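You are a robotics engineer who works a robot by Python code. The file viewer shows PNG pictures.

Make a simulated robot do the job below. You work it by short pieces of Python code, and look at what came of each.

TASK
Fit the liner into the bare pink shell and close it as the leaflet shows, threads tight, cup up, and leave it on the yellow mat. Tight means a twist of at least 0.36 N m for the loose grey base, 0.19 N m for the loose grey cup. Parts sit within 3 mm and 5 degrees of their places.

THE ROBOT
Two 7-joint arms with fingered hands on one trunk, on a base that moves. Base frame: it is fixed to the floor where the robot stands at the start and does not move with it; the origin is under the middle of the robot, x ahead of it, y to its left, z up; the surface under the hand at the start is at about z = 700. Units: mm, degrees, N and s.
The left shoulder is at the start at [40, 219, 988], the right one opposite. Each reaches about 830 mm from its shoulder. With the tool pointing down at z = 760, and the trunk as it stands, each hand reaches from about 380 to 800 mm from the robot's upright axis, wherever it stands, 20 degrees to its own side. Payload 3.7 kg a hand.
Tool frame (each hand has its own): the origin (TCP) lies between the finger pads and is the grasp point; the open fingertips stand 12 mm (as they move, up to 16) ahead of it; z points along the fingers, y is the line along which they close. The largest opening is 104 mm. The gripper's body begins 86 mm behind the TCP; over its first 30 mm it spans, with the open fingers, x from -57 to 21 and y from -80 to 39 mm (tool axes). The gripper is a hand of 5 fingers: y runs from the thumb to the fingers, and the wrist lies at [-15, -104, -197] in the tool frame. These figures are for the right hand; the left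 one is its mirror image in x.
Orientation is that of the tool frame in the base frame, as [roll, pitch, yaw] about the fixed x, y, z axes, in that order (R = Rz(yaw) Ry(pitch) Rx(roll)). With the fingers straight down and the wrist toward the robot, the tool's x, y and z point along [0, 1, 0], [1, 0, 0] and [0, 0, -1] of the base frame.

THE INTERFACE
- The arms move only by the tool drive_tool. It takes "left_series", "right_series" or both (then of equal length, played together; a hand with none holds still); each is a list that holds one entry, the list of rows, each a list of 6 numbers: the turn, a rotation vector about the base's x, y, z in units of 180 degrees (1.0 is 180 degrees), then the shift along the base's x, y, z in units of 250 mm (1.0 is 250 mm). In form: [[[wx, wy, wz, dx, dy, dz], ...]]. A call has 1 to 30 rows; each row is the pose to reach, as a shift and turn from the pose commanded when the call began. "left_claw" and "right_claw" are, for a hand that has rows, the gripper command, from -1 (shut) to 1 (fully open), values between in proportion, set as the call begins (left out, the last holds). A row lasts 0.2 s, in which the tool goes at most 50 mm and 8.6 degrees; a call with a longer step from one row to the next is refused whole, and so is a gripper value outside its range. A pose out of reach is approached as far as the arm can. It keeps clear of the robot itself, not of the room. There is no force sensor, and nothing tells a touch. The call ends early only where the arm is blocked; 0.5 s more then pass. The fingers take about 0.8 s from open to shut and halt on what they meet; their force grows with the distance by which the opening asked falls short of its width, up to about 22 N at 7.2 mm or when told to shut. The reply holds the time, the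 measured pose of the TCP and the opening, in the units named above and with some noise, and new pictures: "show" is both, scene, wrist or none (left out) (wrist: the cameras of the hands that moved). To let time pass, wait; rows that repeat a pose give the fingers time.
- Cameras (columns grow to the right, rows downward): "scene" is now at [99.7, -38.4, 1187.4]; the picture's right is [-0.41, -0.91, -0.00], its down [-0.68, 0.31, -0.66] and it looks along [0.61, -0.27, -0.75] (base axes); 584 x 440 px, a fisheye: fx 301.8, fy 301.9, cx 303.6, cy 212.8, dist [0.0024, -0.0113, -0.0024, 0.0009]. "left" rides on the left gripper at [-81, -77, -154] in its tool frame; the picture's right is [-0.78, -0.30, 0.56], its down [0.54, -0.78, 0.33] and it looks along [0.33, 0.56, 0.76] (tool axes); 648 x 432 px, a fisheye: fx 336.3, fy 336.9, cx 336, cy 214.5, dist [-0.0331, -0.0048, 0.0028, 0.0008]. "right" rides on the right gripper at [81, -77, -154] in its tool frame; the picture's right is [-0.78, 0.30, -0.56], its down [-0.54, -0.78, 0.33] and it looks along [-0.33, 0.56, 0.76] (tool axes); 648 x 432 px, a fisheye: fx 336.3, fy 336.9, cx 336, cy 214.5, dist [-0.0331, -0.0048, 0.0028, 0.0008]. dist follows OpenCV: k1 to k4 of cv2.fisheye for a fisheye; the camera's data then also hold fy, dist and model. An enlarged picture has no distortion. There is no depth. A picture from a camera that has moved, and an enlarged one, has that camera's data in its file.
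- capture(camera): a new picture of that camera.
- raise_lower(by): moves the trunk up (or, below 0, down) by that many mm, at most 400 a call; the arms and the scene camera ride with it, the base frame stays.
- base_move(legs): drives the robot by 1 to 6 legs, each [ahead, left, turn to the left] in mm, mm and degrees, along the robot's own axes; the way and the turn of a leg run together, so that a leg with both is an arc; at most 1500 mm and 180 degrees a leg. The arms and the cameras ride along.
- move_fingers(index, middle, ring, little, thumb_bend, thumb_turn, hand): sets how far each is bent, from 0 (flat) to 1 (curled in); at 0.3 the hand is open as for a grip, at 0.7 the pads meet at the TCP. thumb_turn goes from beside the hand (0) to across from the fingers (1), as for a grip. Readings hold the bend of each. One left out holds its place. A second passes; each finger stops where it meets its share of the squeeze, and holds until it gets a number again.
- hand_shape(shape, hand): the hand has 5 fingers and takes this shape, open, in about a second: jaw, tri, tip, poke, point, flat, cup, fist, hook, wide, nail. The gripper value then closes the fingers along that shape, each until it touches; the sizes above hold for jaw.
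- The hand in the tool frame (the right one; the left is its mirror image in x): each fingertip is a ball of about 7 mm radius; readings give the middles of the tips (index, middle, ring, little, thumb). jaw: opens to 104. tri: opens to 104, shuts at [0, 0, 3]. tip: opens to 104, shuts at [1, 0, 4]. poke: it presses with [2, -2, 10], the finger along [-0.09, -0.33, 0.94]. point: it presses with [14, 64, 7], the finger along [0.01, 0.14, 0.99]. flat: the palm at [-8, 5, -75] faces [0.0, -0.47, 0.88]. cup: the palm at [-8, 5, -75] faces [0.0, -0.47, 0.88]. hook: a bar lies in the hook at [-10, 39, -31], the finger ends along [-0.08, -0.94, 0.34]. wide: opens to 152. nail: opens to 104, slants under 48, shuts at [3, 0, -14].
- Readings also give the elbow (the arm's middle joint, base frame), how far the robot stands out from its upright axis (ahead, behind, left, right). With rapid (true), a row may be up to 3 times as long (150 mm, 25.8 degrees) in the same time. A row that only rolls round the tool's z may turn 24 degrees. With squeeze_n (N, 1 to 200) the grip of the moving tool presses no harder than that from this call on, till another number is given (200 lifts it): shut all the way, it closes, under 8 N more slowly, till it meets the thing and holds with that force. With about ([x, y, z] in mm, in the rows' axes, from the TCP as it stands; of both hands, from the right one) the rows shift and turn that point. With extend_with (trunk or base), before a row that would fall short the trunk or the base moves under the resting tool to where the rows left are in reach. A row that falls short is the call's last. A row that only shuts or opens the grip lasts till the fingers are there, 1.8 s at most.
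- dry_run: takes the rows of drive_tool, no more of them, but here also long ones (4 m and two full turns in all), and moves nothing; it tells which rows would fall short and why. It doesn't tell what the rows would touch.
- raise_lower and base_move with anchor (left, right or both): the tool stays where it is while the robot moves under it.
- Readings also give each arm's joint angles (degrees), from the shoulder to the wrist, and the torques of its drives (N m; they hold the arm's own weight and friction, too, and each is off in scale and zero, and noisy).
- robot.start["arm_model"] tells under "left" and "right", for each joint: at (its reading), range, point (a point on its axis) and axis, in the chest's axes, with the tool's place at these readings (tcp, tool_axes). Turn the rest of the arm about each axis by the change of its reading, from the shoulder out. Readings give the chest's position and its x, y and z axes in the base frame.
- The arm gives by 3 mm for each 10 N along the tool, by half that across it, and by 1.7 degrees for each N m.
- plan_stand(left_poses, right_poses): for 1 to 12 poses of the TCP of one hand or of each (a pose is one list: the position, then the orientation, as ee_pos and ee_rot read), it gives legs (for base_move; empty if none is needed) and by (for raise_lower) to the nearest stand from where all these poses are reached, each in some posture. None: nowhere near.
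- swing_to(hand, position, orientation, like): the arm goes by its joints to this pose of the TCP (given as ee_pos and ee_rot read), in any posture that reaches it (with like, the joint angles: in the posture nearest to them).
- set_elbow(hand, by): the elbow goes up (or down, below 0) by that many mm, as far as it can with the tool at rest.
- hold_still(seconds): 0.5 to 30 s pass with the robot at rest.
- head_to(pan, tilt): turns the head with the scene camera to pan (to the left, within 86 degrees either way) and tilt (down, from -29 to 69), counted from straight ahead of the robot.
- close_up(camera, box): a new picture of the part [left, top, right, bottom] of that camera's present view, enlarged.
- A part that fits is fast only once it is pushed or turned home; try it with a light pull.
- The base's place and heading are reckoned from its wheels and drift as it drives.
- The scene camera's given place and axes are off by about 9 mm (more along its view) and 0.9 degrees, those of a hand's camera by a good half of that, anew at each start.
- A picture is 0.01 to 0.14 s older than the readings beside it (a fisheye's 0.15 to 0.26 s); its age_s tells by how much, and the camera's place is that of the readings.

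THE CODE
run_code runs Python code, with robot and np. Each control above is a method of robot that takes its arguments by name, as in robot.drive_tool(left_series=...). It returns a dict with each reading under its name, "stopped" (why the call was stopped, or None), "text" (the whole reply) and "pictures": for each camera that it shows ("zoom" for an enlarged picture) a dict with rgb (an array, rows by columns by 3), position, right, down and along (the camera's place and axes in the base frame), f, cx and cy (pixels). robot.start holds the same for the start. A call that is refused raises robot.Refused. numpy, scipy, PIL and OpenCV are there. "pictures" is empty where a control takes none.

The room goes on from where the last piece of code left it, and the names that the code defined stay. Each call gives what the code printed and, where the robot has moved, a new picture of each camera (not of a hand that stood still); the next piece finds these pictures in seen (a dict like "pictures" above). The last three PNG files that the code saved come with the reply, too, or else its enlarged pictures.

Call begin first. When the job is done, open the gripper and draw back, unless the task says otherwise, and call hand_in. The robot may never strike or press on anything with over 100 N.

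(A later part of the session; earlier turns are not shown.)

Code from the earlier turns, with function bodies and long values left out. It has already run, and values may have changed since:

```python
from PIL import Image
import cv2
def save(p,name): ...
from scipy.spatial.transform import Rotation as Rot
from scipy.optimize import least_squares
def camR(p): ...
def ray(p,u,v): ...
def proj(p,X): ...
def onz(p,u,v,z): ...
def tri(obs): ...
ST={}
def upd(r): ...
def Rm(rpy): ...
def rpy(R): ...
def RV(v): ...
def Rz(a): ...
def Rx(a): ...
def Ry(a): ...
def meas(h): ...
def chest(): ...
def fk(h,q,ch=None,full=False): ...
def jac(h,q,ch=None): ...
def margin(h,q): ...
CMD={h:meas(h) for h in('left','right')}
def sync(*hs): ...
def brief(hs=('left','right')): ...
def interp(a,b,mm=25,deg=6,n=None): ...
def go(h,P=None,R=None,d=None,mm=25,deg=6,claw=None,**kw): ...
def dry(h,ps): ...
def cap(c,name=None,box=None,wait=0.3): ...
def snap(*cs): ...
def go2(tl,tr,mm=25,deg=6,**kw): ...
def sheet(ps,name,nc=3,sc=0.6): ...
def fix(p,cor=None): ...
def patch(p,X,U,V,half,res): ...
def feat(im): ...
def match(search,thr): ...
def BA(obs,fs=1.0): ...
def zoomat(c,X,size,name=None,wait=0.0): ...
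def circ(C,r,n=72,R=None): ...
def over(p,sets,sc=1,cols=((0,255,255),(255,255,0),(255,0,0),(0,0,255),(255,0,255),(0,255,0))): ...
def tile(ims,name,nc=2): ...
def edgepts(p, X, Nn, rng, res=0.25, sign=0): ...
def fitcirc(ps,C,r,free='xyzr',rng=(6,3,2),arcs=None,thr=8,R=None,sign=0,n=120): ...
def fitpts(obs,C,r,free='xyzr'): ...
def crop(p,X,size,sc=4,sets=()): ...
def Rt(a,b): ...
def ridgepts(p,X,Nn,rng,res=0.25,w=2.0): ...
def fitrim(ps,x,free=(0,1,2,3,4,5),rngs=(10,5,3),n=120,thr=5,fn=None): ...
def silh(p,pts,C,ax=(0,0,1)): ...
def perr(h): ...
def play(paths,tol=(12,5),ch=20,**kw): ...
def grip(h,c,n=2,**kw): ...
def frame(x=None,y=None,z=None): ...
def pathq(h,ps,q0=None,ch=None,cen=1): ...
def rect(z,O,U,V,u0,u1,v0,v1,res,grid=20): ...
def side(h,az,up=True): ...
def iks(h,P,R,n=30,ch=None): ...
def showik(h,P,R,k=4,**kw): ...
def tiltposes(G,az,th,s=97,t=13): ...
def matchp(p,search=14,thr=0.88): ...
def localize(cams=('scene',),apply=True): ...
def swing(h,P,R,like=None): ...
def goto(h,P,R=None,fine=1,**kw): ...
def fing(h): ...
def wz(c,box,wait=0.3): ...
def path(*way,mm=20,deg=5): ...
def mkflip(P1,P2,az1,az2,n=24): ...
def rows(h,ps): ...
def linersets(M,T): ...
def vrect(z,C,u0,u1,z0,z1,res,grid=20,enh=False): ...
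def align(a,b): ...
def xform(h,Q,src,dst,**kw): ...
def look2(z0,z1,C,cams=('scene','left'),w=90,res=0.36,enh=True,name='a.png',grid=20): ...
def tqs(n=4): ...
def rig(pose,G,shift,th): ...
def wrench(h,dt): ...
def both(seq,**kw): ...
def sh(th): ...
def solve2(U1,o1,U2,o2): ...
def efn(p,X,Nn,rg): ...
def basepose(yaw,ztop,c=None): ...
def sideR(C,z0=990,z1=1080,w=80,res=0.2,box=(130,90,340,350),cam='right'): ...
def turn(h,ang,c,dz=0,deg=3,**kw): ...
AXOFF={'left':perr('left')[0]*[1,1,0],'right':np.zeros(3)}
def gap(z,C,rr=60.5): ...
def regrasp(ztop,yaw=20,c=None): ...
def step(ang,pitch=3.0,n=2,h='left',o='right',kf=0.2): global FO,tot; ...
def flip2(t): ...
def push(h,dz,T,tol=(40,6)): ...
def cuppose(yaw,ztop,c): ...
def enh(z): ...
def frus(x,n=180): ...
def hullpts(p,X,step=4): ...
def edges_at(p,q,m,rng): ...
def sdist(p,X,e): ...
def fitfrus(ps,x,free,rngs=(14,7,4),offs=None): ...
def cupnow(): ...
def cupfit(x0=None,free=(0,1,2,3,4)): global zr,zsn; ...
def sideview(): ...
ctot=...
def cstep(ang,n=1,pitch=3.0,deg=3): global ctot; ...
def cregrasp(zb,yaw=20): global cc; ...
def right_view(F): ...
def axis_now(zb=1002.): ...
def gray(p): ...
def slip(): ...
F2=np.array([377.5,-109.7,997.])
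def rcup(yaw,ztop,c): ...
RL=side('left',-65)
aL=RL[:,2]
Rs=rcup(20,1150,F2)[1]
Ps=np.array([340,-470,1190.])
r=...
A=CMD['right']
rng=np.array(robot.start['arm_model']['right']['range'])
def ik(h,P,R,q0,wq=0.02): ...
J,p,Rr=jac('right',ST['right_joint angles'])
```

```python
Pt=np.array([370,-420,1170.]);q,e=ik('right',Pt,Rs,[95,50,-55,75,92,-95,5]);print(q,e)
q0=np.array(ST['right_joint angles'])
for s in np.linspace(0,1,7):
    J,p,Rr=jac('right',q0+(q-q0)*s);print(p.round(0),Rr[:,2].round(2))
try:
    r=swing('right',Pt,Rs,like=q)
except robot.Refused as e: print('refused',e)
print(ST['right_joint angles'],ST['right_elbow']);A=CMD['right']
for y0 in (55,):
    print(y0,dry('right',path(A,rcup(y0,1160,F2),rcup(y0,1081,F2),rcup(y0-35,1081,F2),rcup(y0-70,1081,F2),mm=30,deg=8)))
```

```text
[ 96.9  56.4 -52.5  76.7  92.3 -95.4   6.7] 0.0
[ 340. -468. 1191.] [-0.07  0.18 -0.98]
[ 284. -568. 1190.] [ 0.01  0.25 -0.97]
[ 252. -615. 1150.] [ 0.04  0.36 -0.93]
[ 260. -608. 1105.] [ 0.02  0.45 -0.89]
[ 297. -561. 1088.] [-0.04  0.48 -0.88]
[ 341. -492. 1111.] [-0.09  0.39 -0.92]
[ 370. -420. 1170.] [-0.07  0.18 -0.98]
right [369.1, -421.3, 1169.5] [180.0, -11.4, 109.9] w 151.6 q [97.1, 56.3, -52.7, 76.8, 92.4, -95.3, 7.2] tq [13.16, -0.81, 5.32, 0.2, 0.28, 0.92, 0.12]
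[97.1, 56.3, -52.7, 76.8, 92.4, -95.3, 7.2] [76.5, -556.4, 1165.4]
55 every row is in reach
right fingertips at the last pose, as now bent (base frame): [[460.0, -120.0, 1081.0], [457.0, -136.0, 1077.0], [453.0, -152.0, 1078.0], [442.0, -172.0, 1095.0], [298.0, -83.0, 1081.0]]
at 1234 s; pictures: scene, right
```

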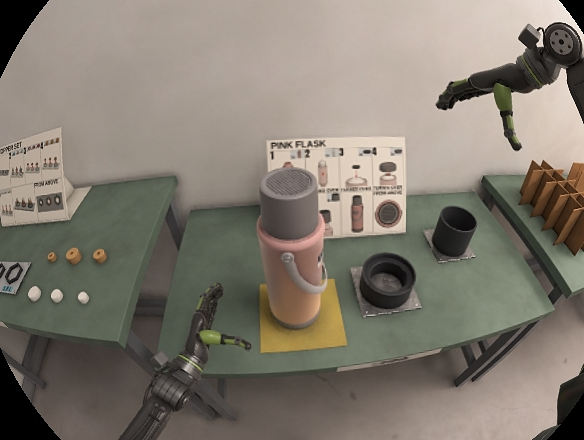

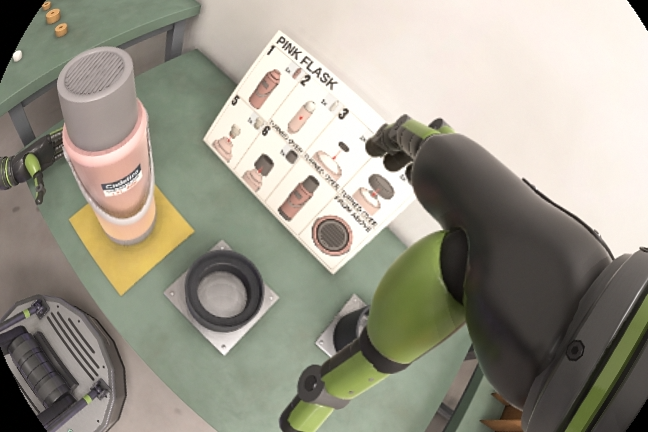

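```python
r=goto('right',*rcup(55,1165,F2),mm=25,fine=0);print(r['bad'],ST['right_joint angles'])
r=goto('right',*rcup(55,1110,F2),mm=12)
r=goto('right',*rcup(55,1081.5,F2),mm=6);upd(robot.hold_still(seconds=0.5));tb=tqs(3)
r=grip('right',0.42,4);r=grip('right',-1,6);fing('right');t=tqs(3)
print(wrench('right',t['right']-tb['right']),tb['right'][4:],t['right'][4:],perr('right'))
CC=F2*[1,1,0];print(axis_now())
```

```text
False [96.4, 20.7, -57.0, 72.8, 95.1, -88.3, 4.1]
right w 93.4 [0.33, 0.36, 0.39, 0.4, 0.34, 0.98] [[5.8, 54.3, 4.6], [-11.3, 51.4, 3.9], [-27.8, 48.1, 0.7], [-42.2, 48.1, -15.6], [1.4, -53.9, 2.9]]
[-1.57 -0.92 -3.39 -0.02 -0.22 -0.15] [0.3  0.92 0.09] [0.1  0.34 0.02] (array([0.3 , 2.12, 0.09]), array([ 0.48, -0.34,  0.09]))
[ 377.31 -110.05]
at 1249 s; pictures: scene, right, 1910_zoom.png
```

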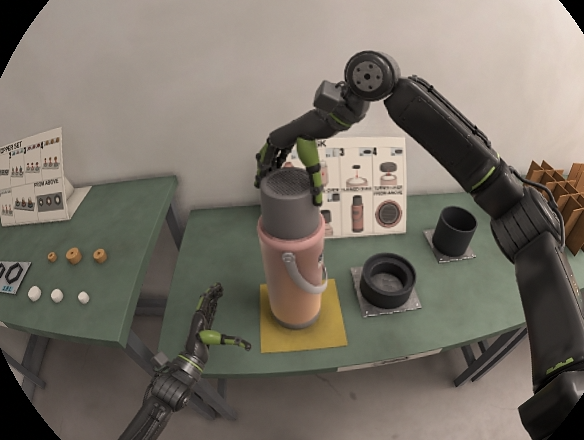

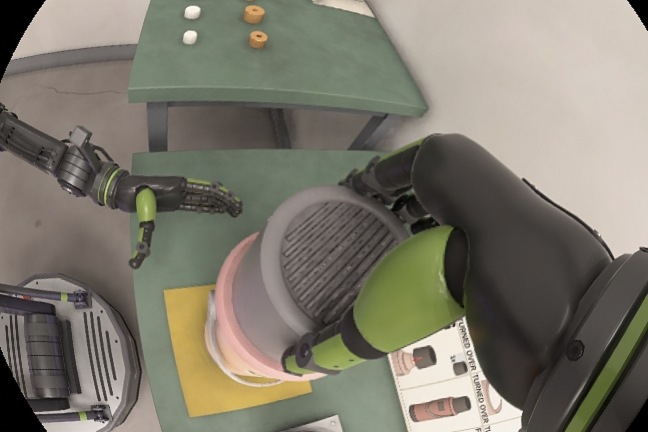

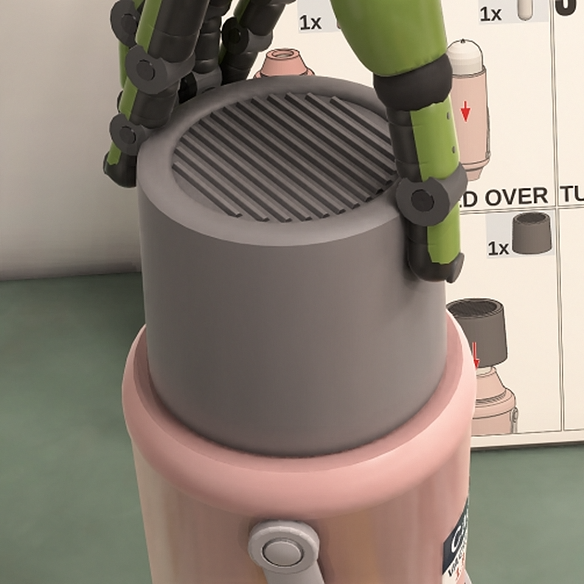

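```python
PL=np.array([377.5,-109.8,805.]);PLg=PL-RL@[0,5,5]
r=goto('left',PLg-aL*60,RL,mm=15,fine=0);r=goto('left',PLg-aL*14,RL,mm=10);T1=tqs(3)
for d in (8,4,0):
    r=go('left',PLg-aL*d,RL,mm=3);t=tqs(2);w=wrench('left',t['left']-T1['left']);print(d,w,wrench('right',t['right']-T1['right'])[:3],RL.T@(PL-meas('left')[0]))
    if np.linalg.norm(w[:2])>4: break
z=zoomat('scene',[PL[0],PL[1]+20,800],260,None,0.2);Image.fromarray(over(enh(z),[circ(PL,60.5)],sc=1.2)).save('a.png')
T2=tqs(3)
for c in (0.85,0.72,0.6,0.5,-1):
    r=grip('left',c,4);t=tqs(2);fing('left');w=wrench('left',t['left']-T2['left']);print(c,w,wrench('right',t['right']-T1['right'])[:3],perr('left')[0],perr('right')[0])
    if np.linalg.norm(w[:2])>7: break
z=zoomat('scene',[PL[0],PL[1]+20,800],260,None,0.2);Image.fromarray(over(enh(z),[circ(PL,60.5)],sc=1.2)).save('b.png')
```

```text
8 [ 0.37 -0.16 -0.1  -0.01 -0.02 -0.02] [ 0.59 -0.3  -0.61] [-0.9   4.73 14.23]
4 [ 0.3   0.59  0.12  0.04  0.04 -0.42] [ 0.79  0.24 -0.13] [-0.4   4.93 10.02]
0 [ 0.42 -0.04  0.25  0.05  0.05 -0.25] [ 1.58  0.37 -0.03] [0.4  3.68 5.36]
left w 140.9 [0.19, 0.19, 0.18, 0.06, 0.0, 1.0] [[-6.1, 76.8, -9.5], [11.2, 77.7, -8.9], [27.0, 78.3, -11.9], [44.1, 72.8, -32.9], [-0.7, -78.0, -9.0]]
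0.85 [ 0.22  0.96  0.03  0.01  0.03 -0.49] [ 0.66 -0.21 -0.61] [0.74 0.78 0.4 ] [0.2  1.42 0.69]
left w 130.8 [0.22, 0.23, 0.21, 0.13, 0.0, 1.0] [[-6.4, 72.6, -6.7], [10.8, 71.8, -4.2], [27.0, 72.9, -7.7], [42.6, 69.9, -29.1], [-0.3, -73.1, -5.8]]
0.72 [-0.26  1.2   0.28  0.04  0.08 -0.48] [ 0.08 -0.53 -0.73] [0.74 0.88 0.4 ] [2.2  2.32 1.89]
left w 120.6 [0.24, 0.25, 0.24, 0.19, 0.0, 0.99] [[-5.2, 68.4, -2.9], [11.2, 67.8, -1.0], [28.5, 67.9, -5.5], [42.9, 65.5, -24.4], [-0.4, -68.9, -4.0]]
0.6 [-0.77 -2.72 -0.17 -0.07 -0.07  0.07] [ 1.35  0.88 -0.52] [ 0.74  2.38 -1.7 ] [2.2  2.22 1.79]
left w 117.6 [0.27, 0.27, 0.27, 0.25, 0.19, 0.97] [[-6.0, 64.7, -0.9], [11.3, 64.8, 0.9], [28.5, 64.1, -2.4], [42.9, 61.0, -20.6], [-0.1, -63.1, -0.7]]
0.5 [-0.37 -2.24 -0.04 -0.05  0.07 -0.94] [ 1.86  2.46 -0.72] [ 0.44  2.08 -1.7 ] [ 1.2  -0.48  1.69]
left w 112.7 [0.27, 0.27, 0.27, 0.28, 0.38, 0.97] [[-6.0, 64.7, -0.9], [11.8, 65.2, 1.5], [28.0, 64.3, -2.2], [42.6, 60.5, -22.0], [-0.4, -61.1, -0.5]]
-1 [ 2.06 -2.61 -0.55 -0.04 -0.02 -1.4 ] [ 1.69  4.05 -1.7 ] [-0.06  1.78 -0.9 ] [ 0.6  -0.08  1.59]
at 1274 s; pictures: scene, right, left, a.png, b.png
```

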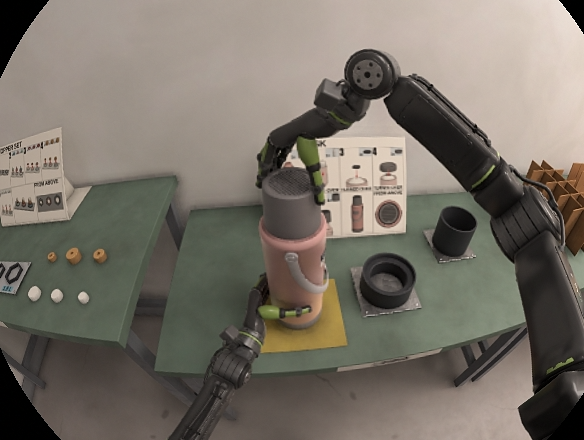

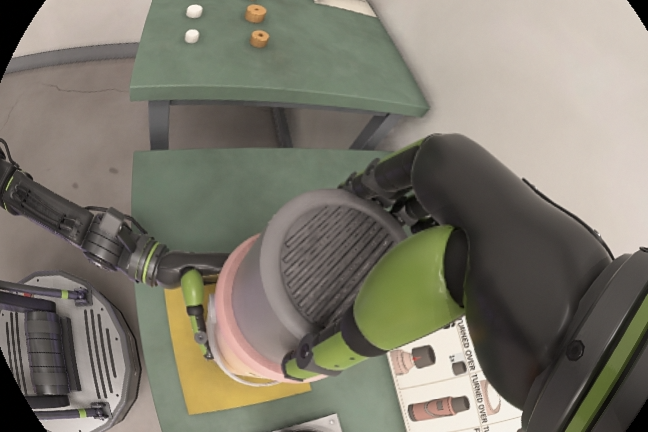

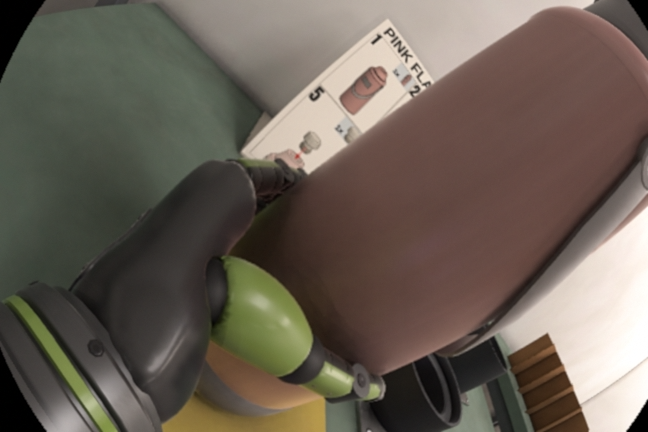

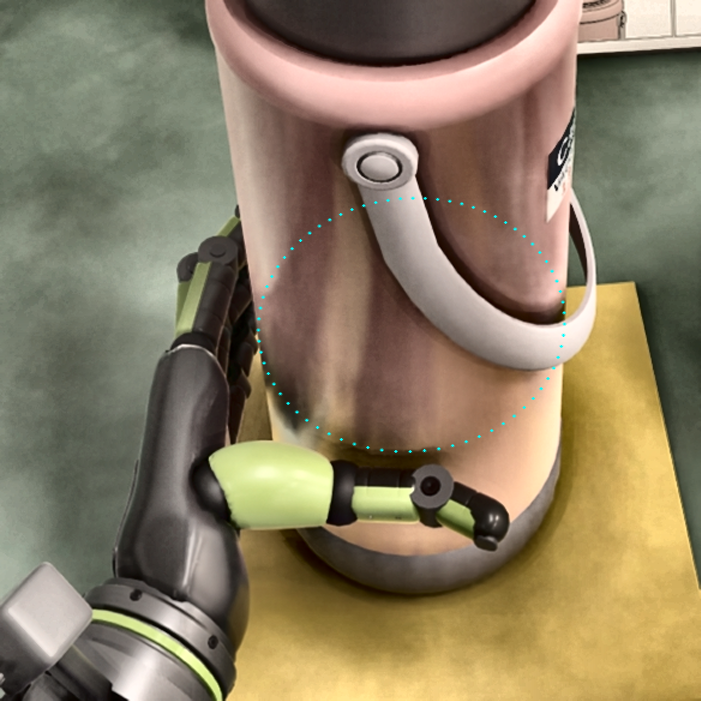

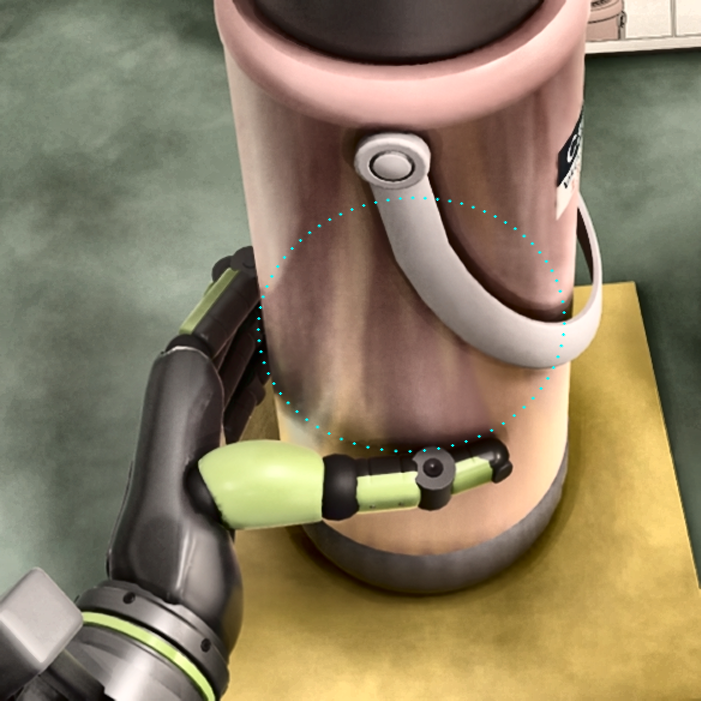

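```python
r=go('right',d=[-0.3,-2.5,0],mm=1.5);t=tqs(3);print(wrench('right',t['right']-tb['right']),wrench('left',t['left']-T2['left']),t['right'][4:],perr('right')[0]);a=axis_now();print(a)
CC=np.array([a[0],a[1],0.]);C=CC+[0,0,997];cc=CC-perr('right')[0]*[1,1,0]*0.7;AXOFF['right']=np.zeros(3);TL1=t['left']
def lugx():
    z=zoomat('scene',[CC[0]-30,CC[1],960],170,None,0.0);return cv2.cvtColor(vrect(z,CC,-75,75,880,945,0.25,grid=1000)[0],cv2.COLOR_RGB2GRAY).astype(np.float32)
L0=lugx();Image.fromarray(L0.astype(np.uint8)).save('a.png')
def rstep(ang,n=2,pitch=3.5):
    global ctot
    r=turn('right',-ang,cc,dz=-pitch*ang/360,deg=2.5,tol=(20,6));ctot+=ang
    t=tqs(n);w=wrench('left',t['left']-TL1);P=meas('left')[0];mz=w[5]+np.cross((P-C)/1000,w[:3])[2]
    print('%4d yaw %6.1f'%(ctot,ST['right_ee_rot'][2]-90),'t5-7',t['right'][4:],'left F',w[:3].round(1),'Mz %.2f'%mz,'err',perr('right')[0].round(1),perr('right')[1].round(1),perr('left')[1].round(1),'w',ST['right_width'],ST['left_width'])
    return t['right'][6],r['bad']
for k in range(3):
    t7,bad=rstep(4)
    if bad or t7>0.33: break
L1=lugx();tile([np.dstack([L.astype(np.uint8)]*3) for L in (L0,L1)],'a.png',1)
```

```text
[-0.1   0.56 -4.59  0.01 -0.03 -0.23] [ 1.02 -2.87 -0.48 -0.11 -0.09 -0.38] [0.03 0.56 0.21] [0.7  1.62 1.99]
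[ 376.57 -114.52]
 370 yaw   51.7 t5-7 [0.01 0.53 0.33] left F [-0.9  1.9  1.4] Mz -0.65 err [0.4 0.9 3.1] [ 0.1 -0.2  0.7] [ 0.4 -0.3 -0.1] w 95.9 112.9
at 1278 s; pictures: scene, right, a.png
```

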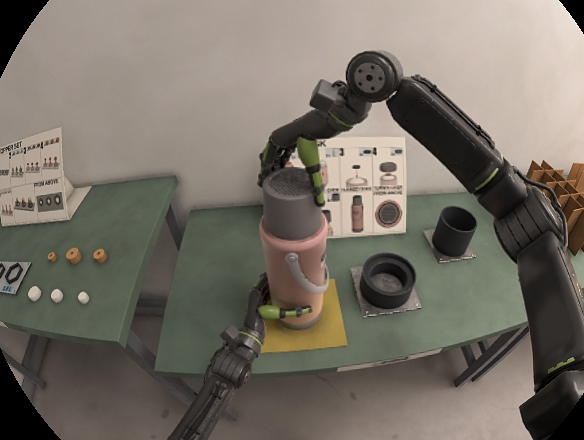

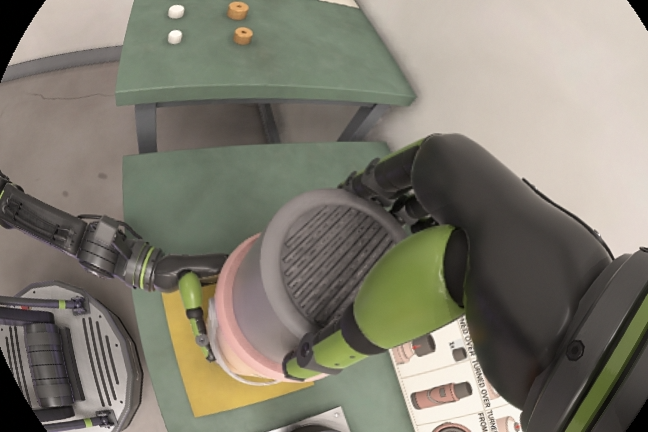

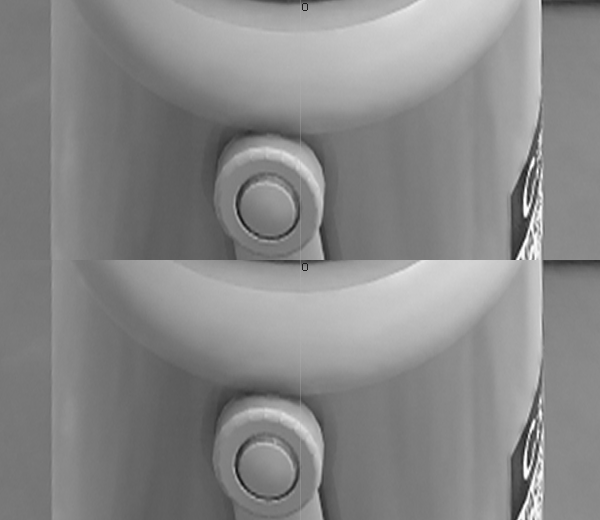

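```python
r=go('right',d=[0,0,1.8],mm=1);t=tqs(3);print(wrench('right',t['right']-tb['right']),t['right'][4:],perr('right'))
for k in range(6):
    t7,bad=rstep(4,n=3);print('     ',wrench('right',np.array(ST['right_joint torques'])-tb['right']))
    if bad or t7>0.40: break
L1=lugx();tile([np.dstack([L.astype(np.uint8)]*3) for L in (L0,L1)],'a.png',1)
```

```text
[ 1.22  1.33 -2.55 -0.25  0.22 -0.25] [0.02 0.67 0.33] (array([0.4 , 1.12, 1.22]), array([ 0.32, -0.38,  0.61]))
 374 yaw   47.6 t5-7 [-0.24  0.81  0.31] left F [-1.3  1.2  0.1] Mz -0.11 err [0.4 1.2 0.3] [ 0.2 -0.1  0.6] [ 0.3 -0.3 -0.4] w 95.7 112.1
      [ 4.68  2.66 -2.38 -0.42  0.56 -0.06]
 378 yaw   43.9 t5-7 [-0.55  0.75  0.38] left F [-2.9  2.7  0.8] Mz -0.24 err [0.2 1.3 1. ] [0.4 0.1 0.9] [ 0.2 -0.2 -0.5] w 94.4 112.6
      [ 3.59  1.66 -2.61 -0.44  0.2  -0.48]
 382 yaw   40.1 t5-7 [-0.82  0.63  0.47] left F [-5.6  1.   0.2] Mz 1.03 err [0.  0.4 2.4] [0.2 0.1 1.1] [ 0.2 -0.4 -0.6] w 94.4 112.3
      [ 2.84 -1.1  -3.25  0.02 -0.09 -0.69]
at 1287 s; pictures: scene, right, a.png
```

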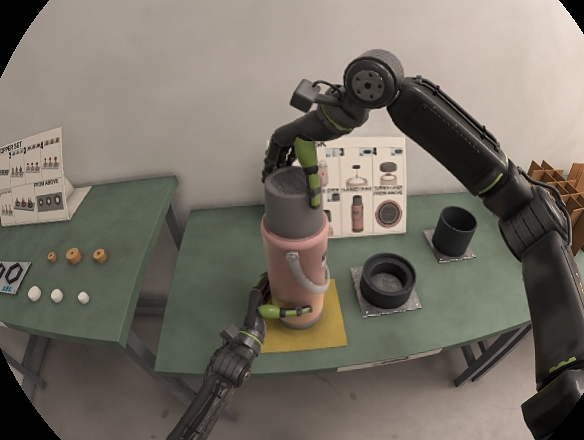

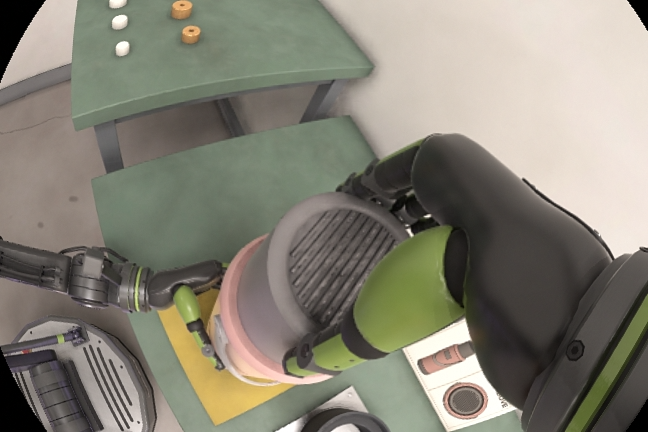

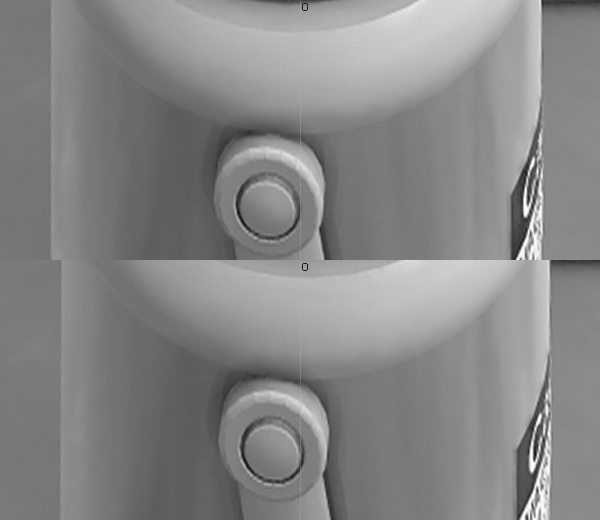

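```python
tl=tqs(6);el=np.mean([perr('right')[1]],0);pl=meas('right');fing('right');fing('left')
r=grip('right',0.35,3);r=grip('right',0.5,3);r=grip('right',0.85,3);to=tqs(6)
w=wrench('right',tl['right']-to['right']);P=meas('right')[0];print('right',w,'Mz about axis',w[5]+np.cross((P-C)/1000,w[:3])[2],tl['right'][4:],to['right'][4:],el,perr('right'))
w=wrench('left',tl['left']-to['left']);P=meas('left')[0];print('left',w,'Mz about axis',w[5]+np.cross((P-C)/1000,w[:3])[2])
a=axis_now();print(a)
def ribs(name=None):
    a=axis_now();z=zoomat('scene',[a[0],a[1],1080],120,None,0.0)
    im=rect(z,np.array([a[0]-4,a[1],1078.]),np.array([0,-1.,0]),np.array([-1.,0,0]),-22,22,-22,22,0.2,1000);g=cv2.cvtColor(im,cv2.COLOR_RGB2GRAY).astype(np.float32)
    g=(g-cv2.GaussianBlur(g,(0,0),12))*np.outer(np.hanning(g.shape[0]),np.hanning(g.shape[1]));F=np.abs(np.fft.fftshift(np.fft.fft2(g,(4096,4096))));yy,xx=np.mgrid[-2048:2048,-2048:2048];F[np.hypot(xx,yy)<90]=0
    i=np.unravel_index(F.argmax(),F.shape);ang=np.degrees(np.arctan2(i[0]-2048,i[1]-2048))%180
    z=zoomat('scene',[a[0]-30,a[1],960],170,None,0.0);L=cv2.cvtColor(vrect(z,[a[0],a[1],0],-75,75,875,950,0.25,grid=1000)[0],cv2.COLOR_RGB2GRAY).astype(np.float32)
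    m=cv2.matchTemplate(L,L0[165:245,225:310],cv2.TM_CCOEFF_NORMED);_,v,_,l=cv2.minMaxLoc(m)
    row=L[l[1]+50:l[1]+70].mean(0);d=np.abs(np.diff(row));le=d[20:110].argmax()+20;re=d[500:590].argmax()+500
    off=(l[0]+42.5-(le+re)/2)*0.25;lug=-np.degrees(np.arcsin(off/84))
    print('ribs cw %.1f lug cw %.1f rel %.1f'%(ang,lug,ang-lug),round(v,2),le,re,a);return ang-lug
ribs()
z=zoomat('scene',[a[0],a[1],1020],190,None,0.0);save(z,'a.png')
```

```text
right w 94.4 [0.34, 0.37, 0.39, 0.4, 0.34, 0.98] [[6.0, 52.4, 4.7], [-11.2, 48.7, 5.5], [-28.2, 48.3, 1.2], [-42.2, 48.1, -15.6], [0.6, -54.2, 3.3]]
left w 112.3 [0.28, 0.28, 0.28, 0.28, 0.37, 0.97] [[-7.1, 64.2, -0.5], [11.2, 63.5, 1.8], [27.2, 62.6, -0.5], [43.5, 59.8, -20.5], [-0.2, -63.3, 0.1]]
right [ 1.9  -0.72 -3.09  0.04 -0.12 -0.63] Mz about axis -0.6476269846102081 [-0.83  0.65  0.43] [0.03 0.92 0.08] [0.22 0.05 1.08] (array([1.41, 1.33, 0.54]), array([0.16, 0.13, 0.1 ]))
left [-4.49 -1.49 -1.11  0.02 -0.06  0.51] Mz about axis 0.5559797130444643
[ 376.43 -117.68]
ribs cw 155.5 lug cw 4.3 rel 151.2 0.98 50 533 [ 376.46 -117.69]
at 1297 s; pictures: scene, right, a.png
```

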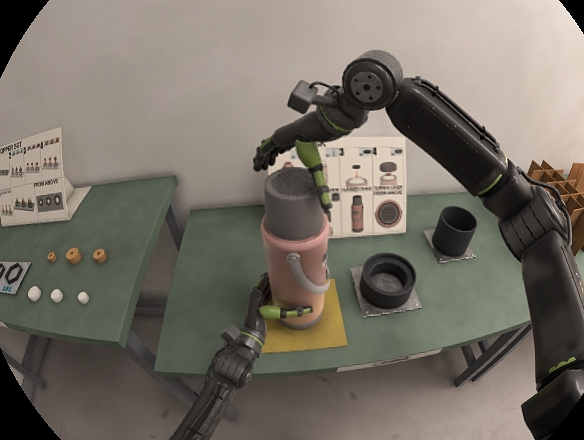

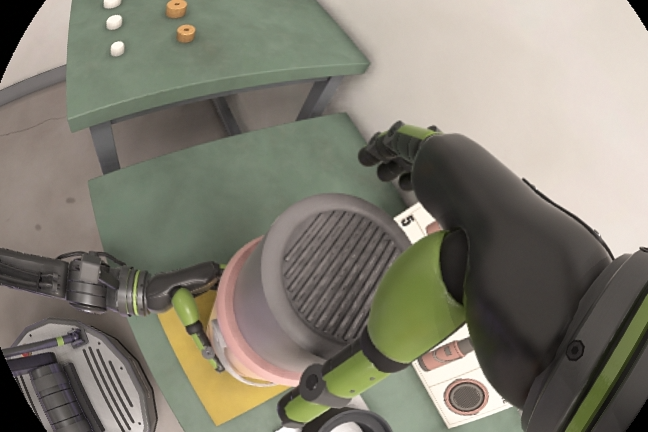

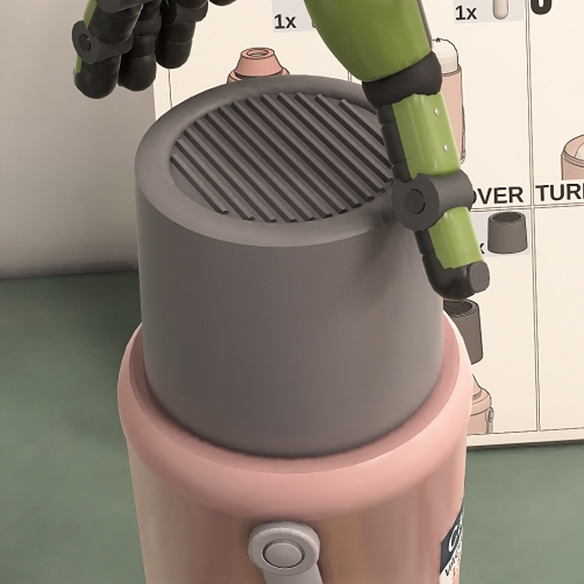

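```python
rel0=[ribs() for k in range(2)];a=axis_now();CC=np.array([a[0],a[1],0.]);C=CC+[0,0,997]
sync('right');r=go('right',d=[0,0,5],mm=5)
r=goto('right',*rcup(30,1087,CC),mm=6,deg=5,fine=0);r=goto('right',*rcup(30,1082,CC),mm=4);upd(robot.hold_still(seconds=0.5));tb=tqs(4)
r=grip('right',0.42,4);r=grip('right',-1,6);fing('right');t=tqs(3);TL1=tb['left']
print(wrench('right',t['right']-tb['right']),tb['right'][4:],t['right'][4:],perr('right'))
cc=CC-perr('right')[0]*[1,1,0]*0.7
for k in range(6):
    t7,bad=rstep(1.2,n=3,pitch=0)
    if bad or t7>0.31: break
tl=tqs(5);el=perr('right')[1]
r=grip('right',0.35,3);r=grip('right',0.5,3);r=grip('right',0.9,3);to=tqs(5)
w=wrench('right',tl['right']-to['right']);P=meas('right')[0];print('right',w,'Mz about axis',w[5]+np.cross((P-C)/1000,w[:3])[2],tl['right'][4:],to['right'][4:],el,perr('right')[1])
sync('right');r=go('right',d=[0,0,5],mm=5);r=turn('right',12,CC,deg=6)
rel1=[ribs() for k in range(2)]
```

```text
ribs cw 155.5 lug cw 5.0 rel 150.5 0.96 50 542 [ 376.42 -117.65]
ribs cw 155.5 lug cw 5.0 rel 150.5 0.96 50 542 [ 376.44 -117.67]
right w 94.0 [0.32, 0.36, 0.4, 0.4, 0.33, 0.98] [[7.1, 54.9, 4.1], [-12.1, 52.3, 3.6], [-27.5, 47.3, 0.8], [-42.5, 48.3, -13.5], [0.3, -53.6, 3.1]]
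[-3.09 -2.2  -3.59  0.21 -0.2  -0.08] [-0.1   0.89  0.08] [0.22 0.11 0.04] (array([0.68, 1.72, 1.99]), array([ 0.33, -0.37,  0.2 ]))
 383 yaw   29.4 t5-7 [0.14 0.08 0.2 ] left F [-0.1  2.4  0.1] Mz -0.09 err [0.3 1.9 1.8] [ 0.5 -0.6  0.4] [ 0.1 -0.5 -0.4] w 93.0 111.4
 384 yaw   28.6 t5-7 [0.13 0.05 0.31] left F [ 0.5  1.9 -0.9] Mz -0.47 err [0.6 1.4 2.1] [ 0.3 -0.3  0.9] [ 0.1 -0.7 -0.4] w 94.5 110.8
 385 yaw   27.5 t5-7 [0.15 0.14 0.46] left F [-0.3  1.5 -0.3] Mz 0.51 err [ 0.  -1.   2.4] [ 0.2 -0.4  1. ] [ 0.1 -0.5 -0.8] w 94.5 110.9
right [-1.89  0.62 -4.22  0.07  0.   -0.54] Mz about axis -0.5266750055572647 [0.13 0.27 0.51] [-0.2   0.85  0.09] [ 0.13 -0.48  1.11] [ 0.09 -0.4   0.12]
ribs cw 156.3 lug cw 5.5 rel 150.8 0.95 50 541 [ 377.5  -119.27]
ribs cw 156.3 lug cw 5.5 rel 150.8 0.95 50 541 [ 377.51 -119.27]
at 1325 s; pictures: scene, right, 2071_zoom.png, 2073_zoom.png, 2075_zoom.png
```

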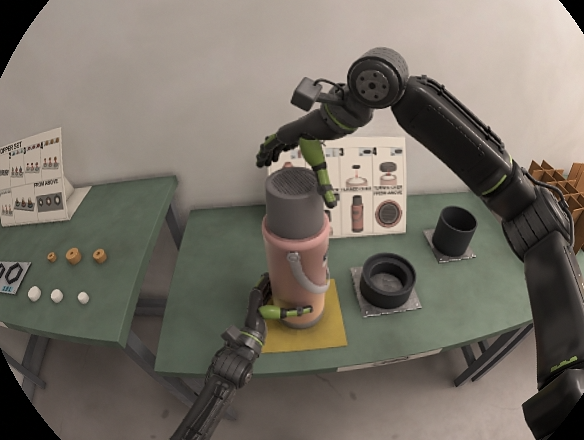

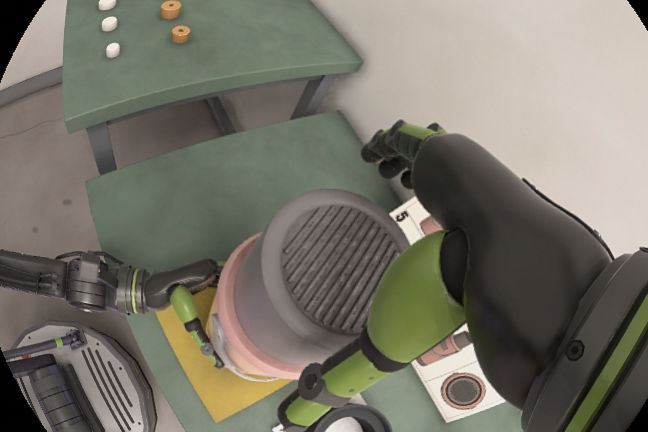

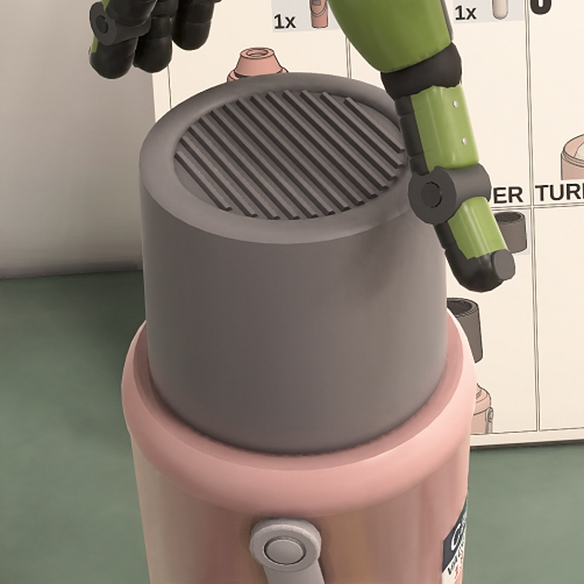

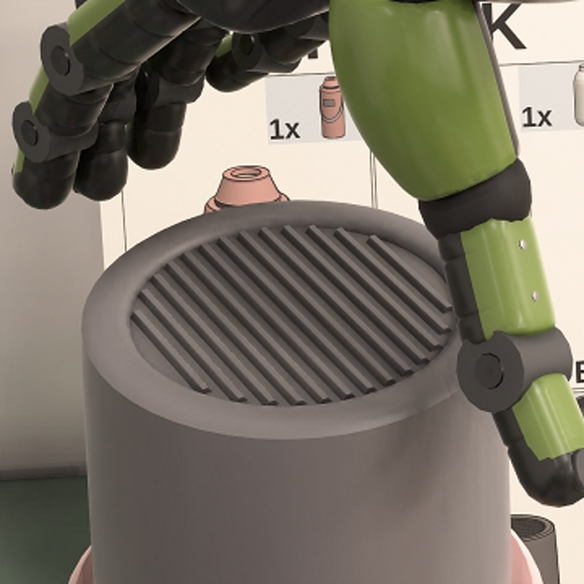

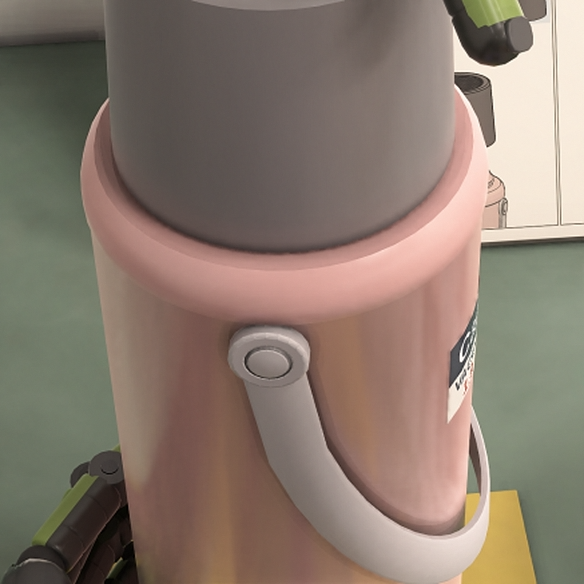

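```python
for c in (0.48,0.56,0.65,0.8,1): r=grip('left',c,3)
upd(robot.hold_still(seconds=1.0));a=axis_now();print(a,RL.T@(np.r_[a,805]-meas('left')[0]))
sync();r=grip('right',1,2);r=go('right',d=[0,0,85],mm=15)
r=go('left',d=-aL*40,mm=10);r=go('left',d=-aL*110,mm=20);print(r['bad'])
r=go('right',d=[-20,-260,0],mm=25);print(r['bad'])
F3=np.r_[a,997.]
zb=zoomat('left',[a[0],a[1],740],170,None,0.4);print(zb['position'])
r=go('left',d=np.array([30,30,115]),mm=20);print(r['bad'])
zt=zoomat('left',[a[0],a[1],1010],170,None,0.4);print(zt['position'])
im,U=vrect(zt,F3,-80,80,940,1090,0.18,enh=True);Image.fromarray(im).save('a.png')
im,U=vrect(zb,F3,-80,80,665,790,0.2,enh=True);Image.fromarray(im).save('b.png')
z=zoomat('scene',[a[0],a[1],870],460,None,0.2);Image.fromarray(z['rgb']).resize((900,900)).save('c.png')
```

```text
[ 377.26 -119.63] [-1.    0.29 14.18]
False
False
[173.57 137.09 890.3 ]
False
[ 202.78  168.4  1004.89]
at 1341 s; pictures: scene, right, left, a.png, b.png, c.png
```

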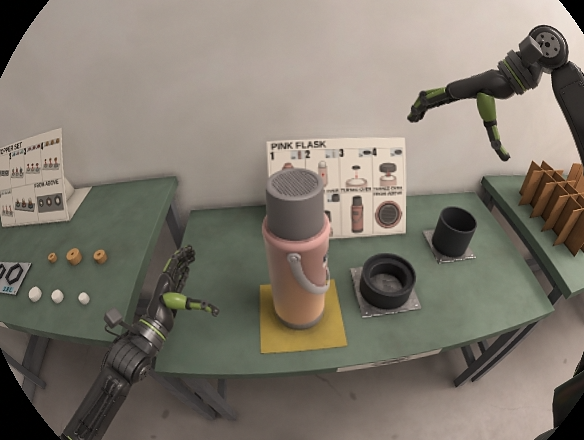

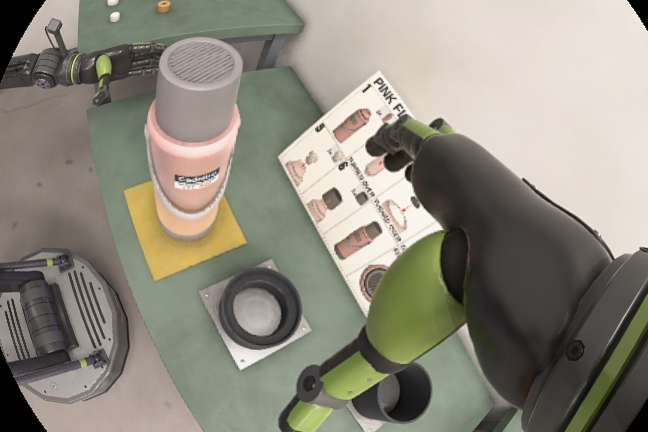

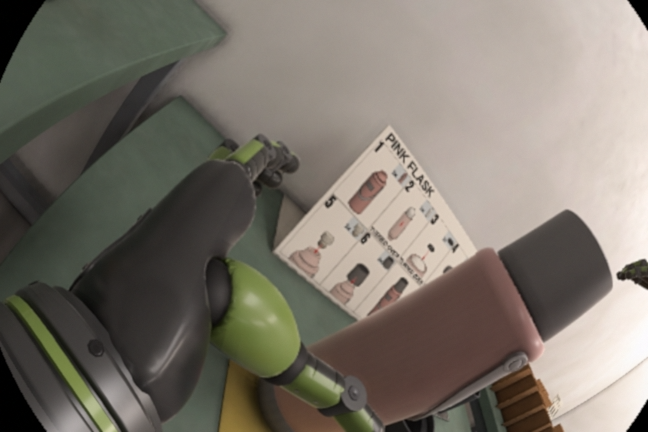

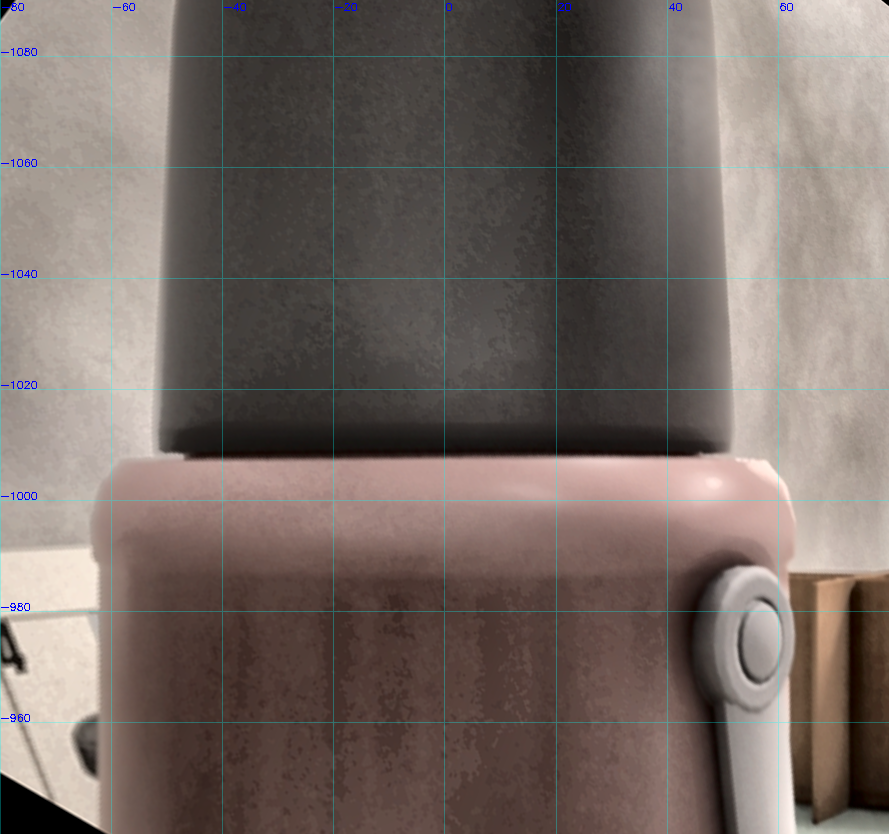

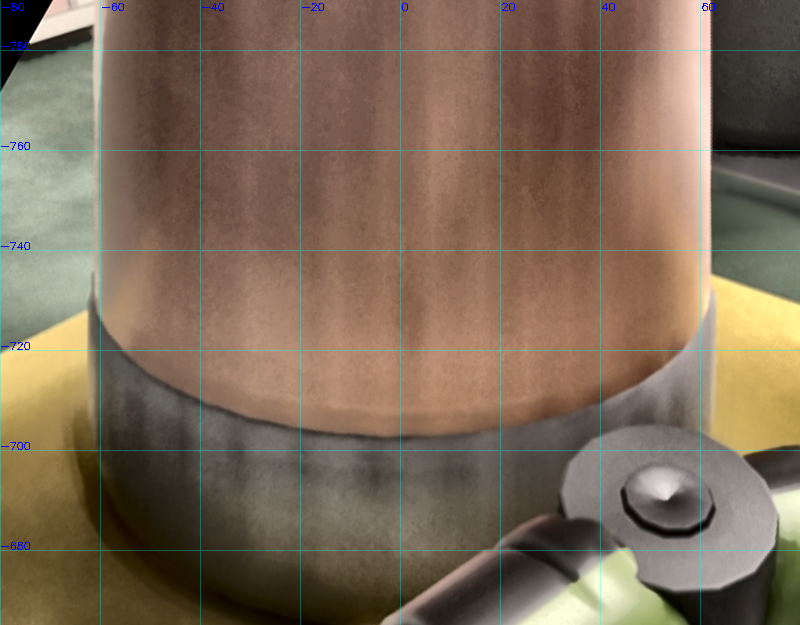

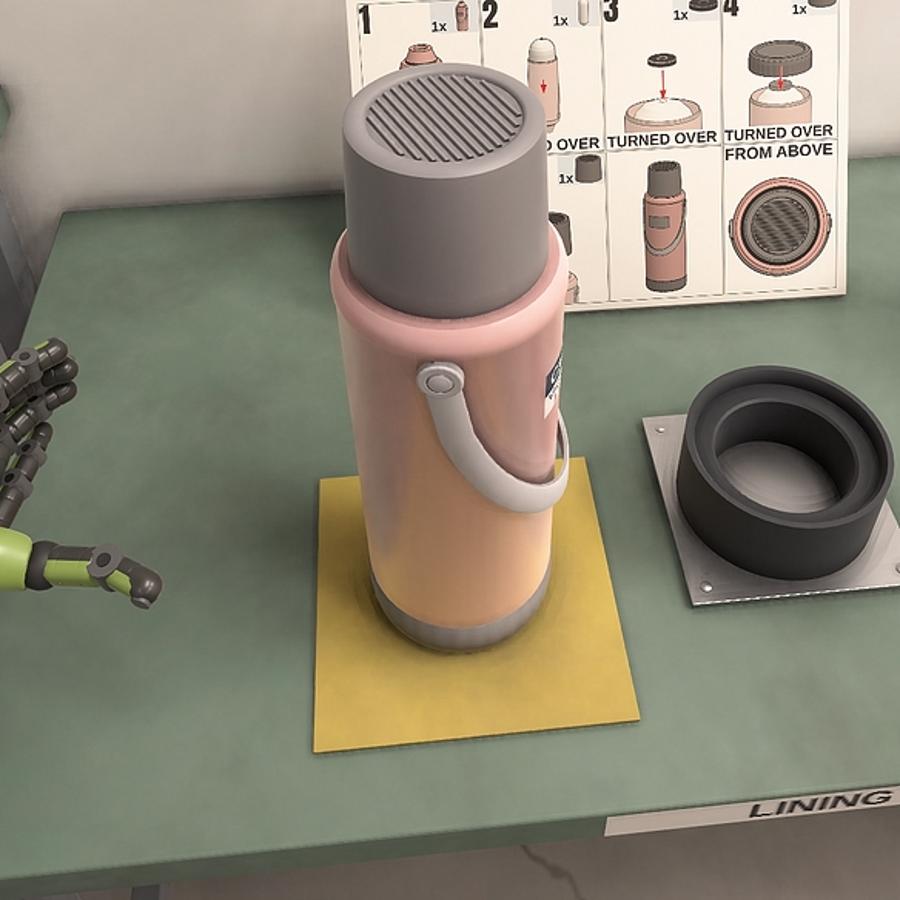

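```python
r=go('left',d=[0,70,40],mm=20);upd(robot.hold_still(seconds=4));print(axis_now(),ST['left_ee_pos'],ST['right_ee_pos'],ST['left_width'],ST['right_width'])
p=cap('scene',wait=0.2);Image.fromarray(p['rgb']).resize((1168,880)).save('a.png')
```

```text
[ 377.6  -118.92] [338.9, 130.4, 959.0] [352.0, -372.4, 1156.7] 151.7 152.2
at 1347 s; pictures: scene, left, a.png
```

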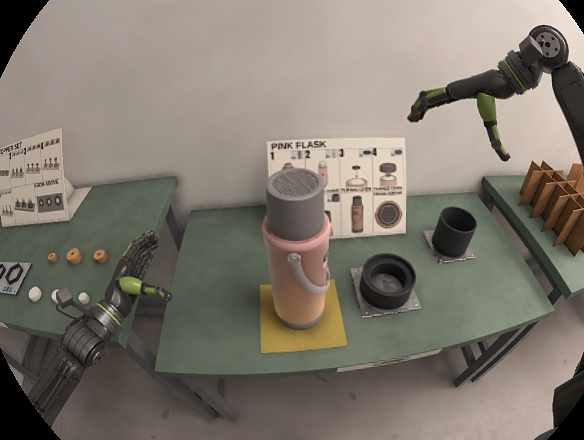

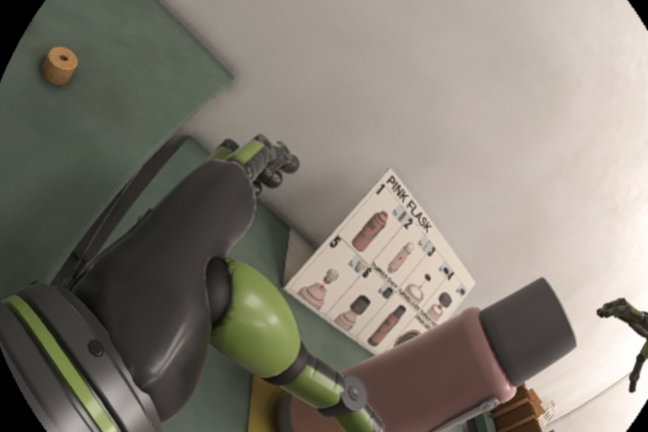

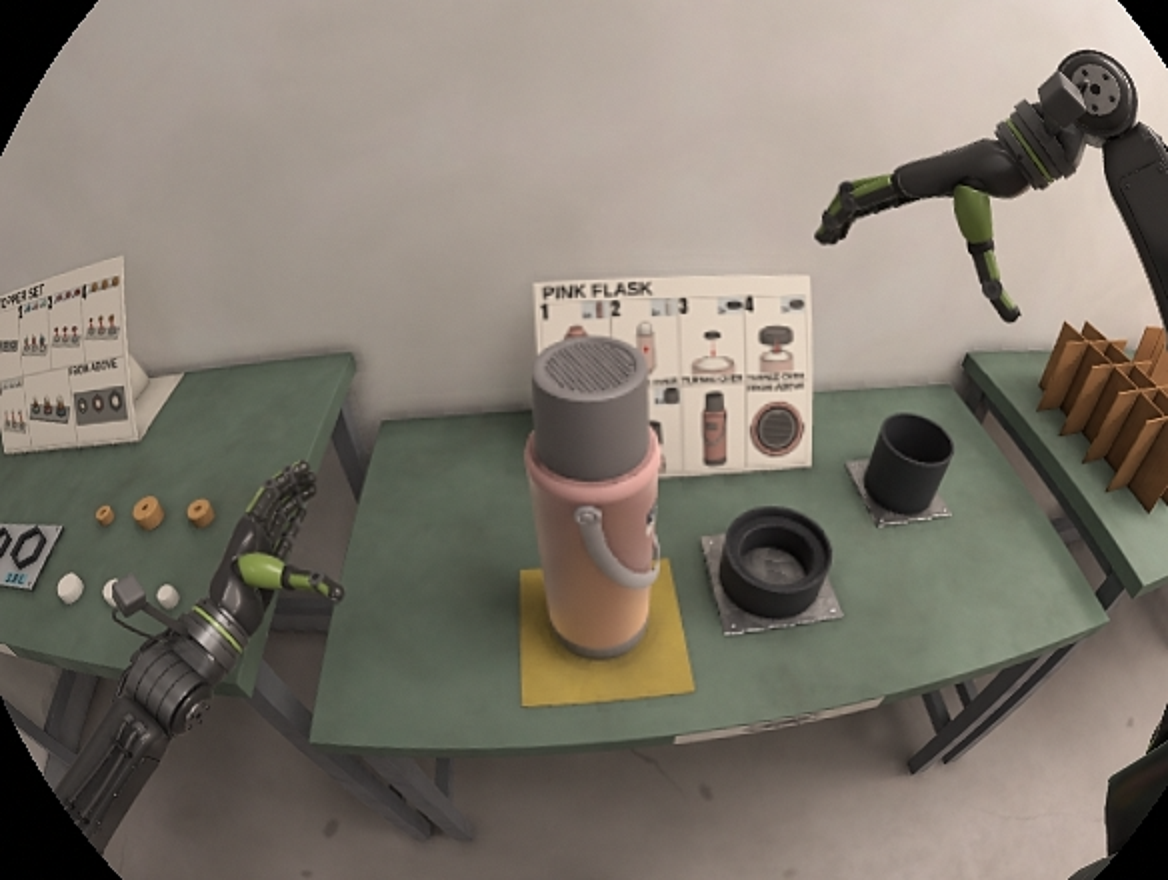

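Request:
hand_in()

```text
Handed in.
```

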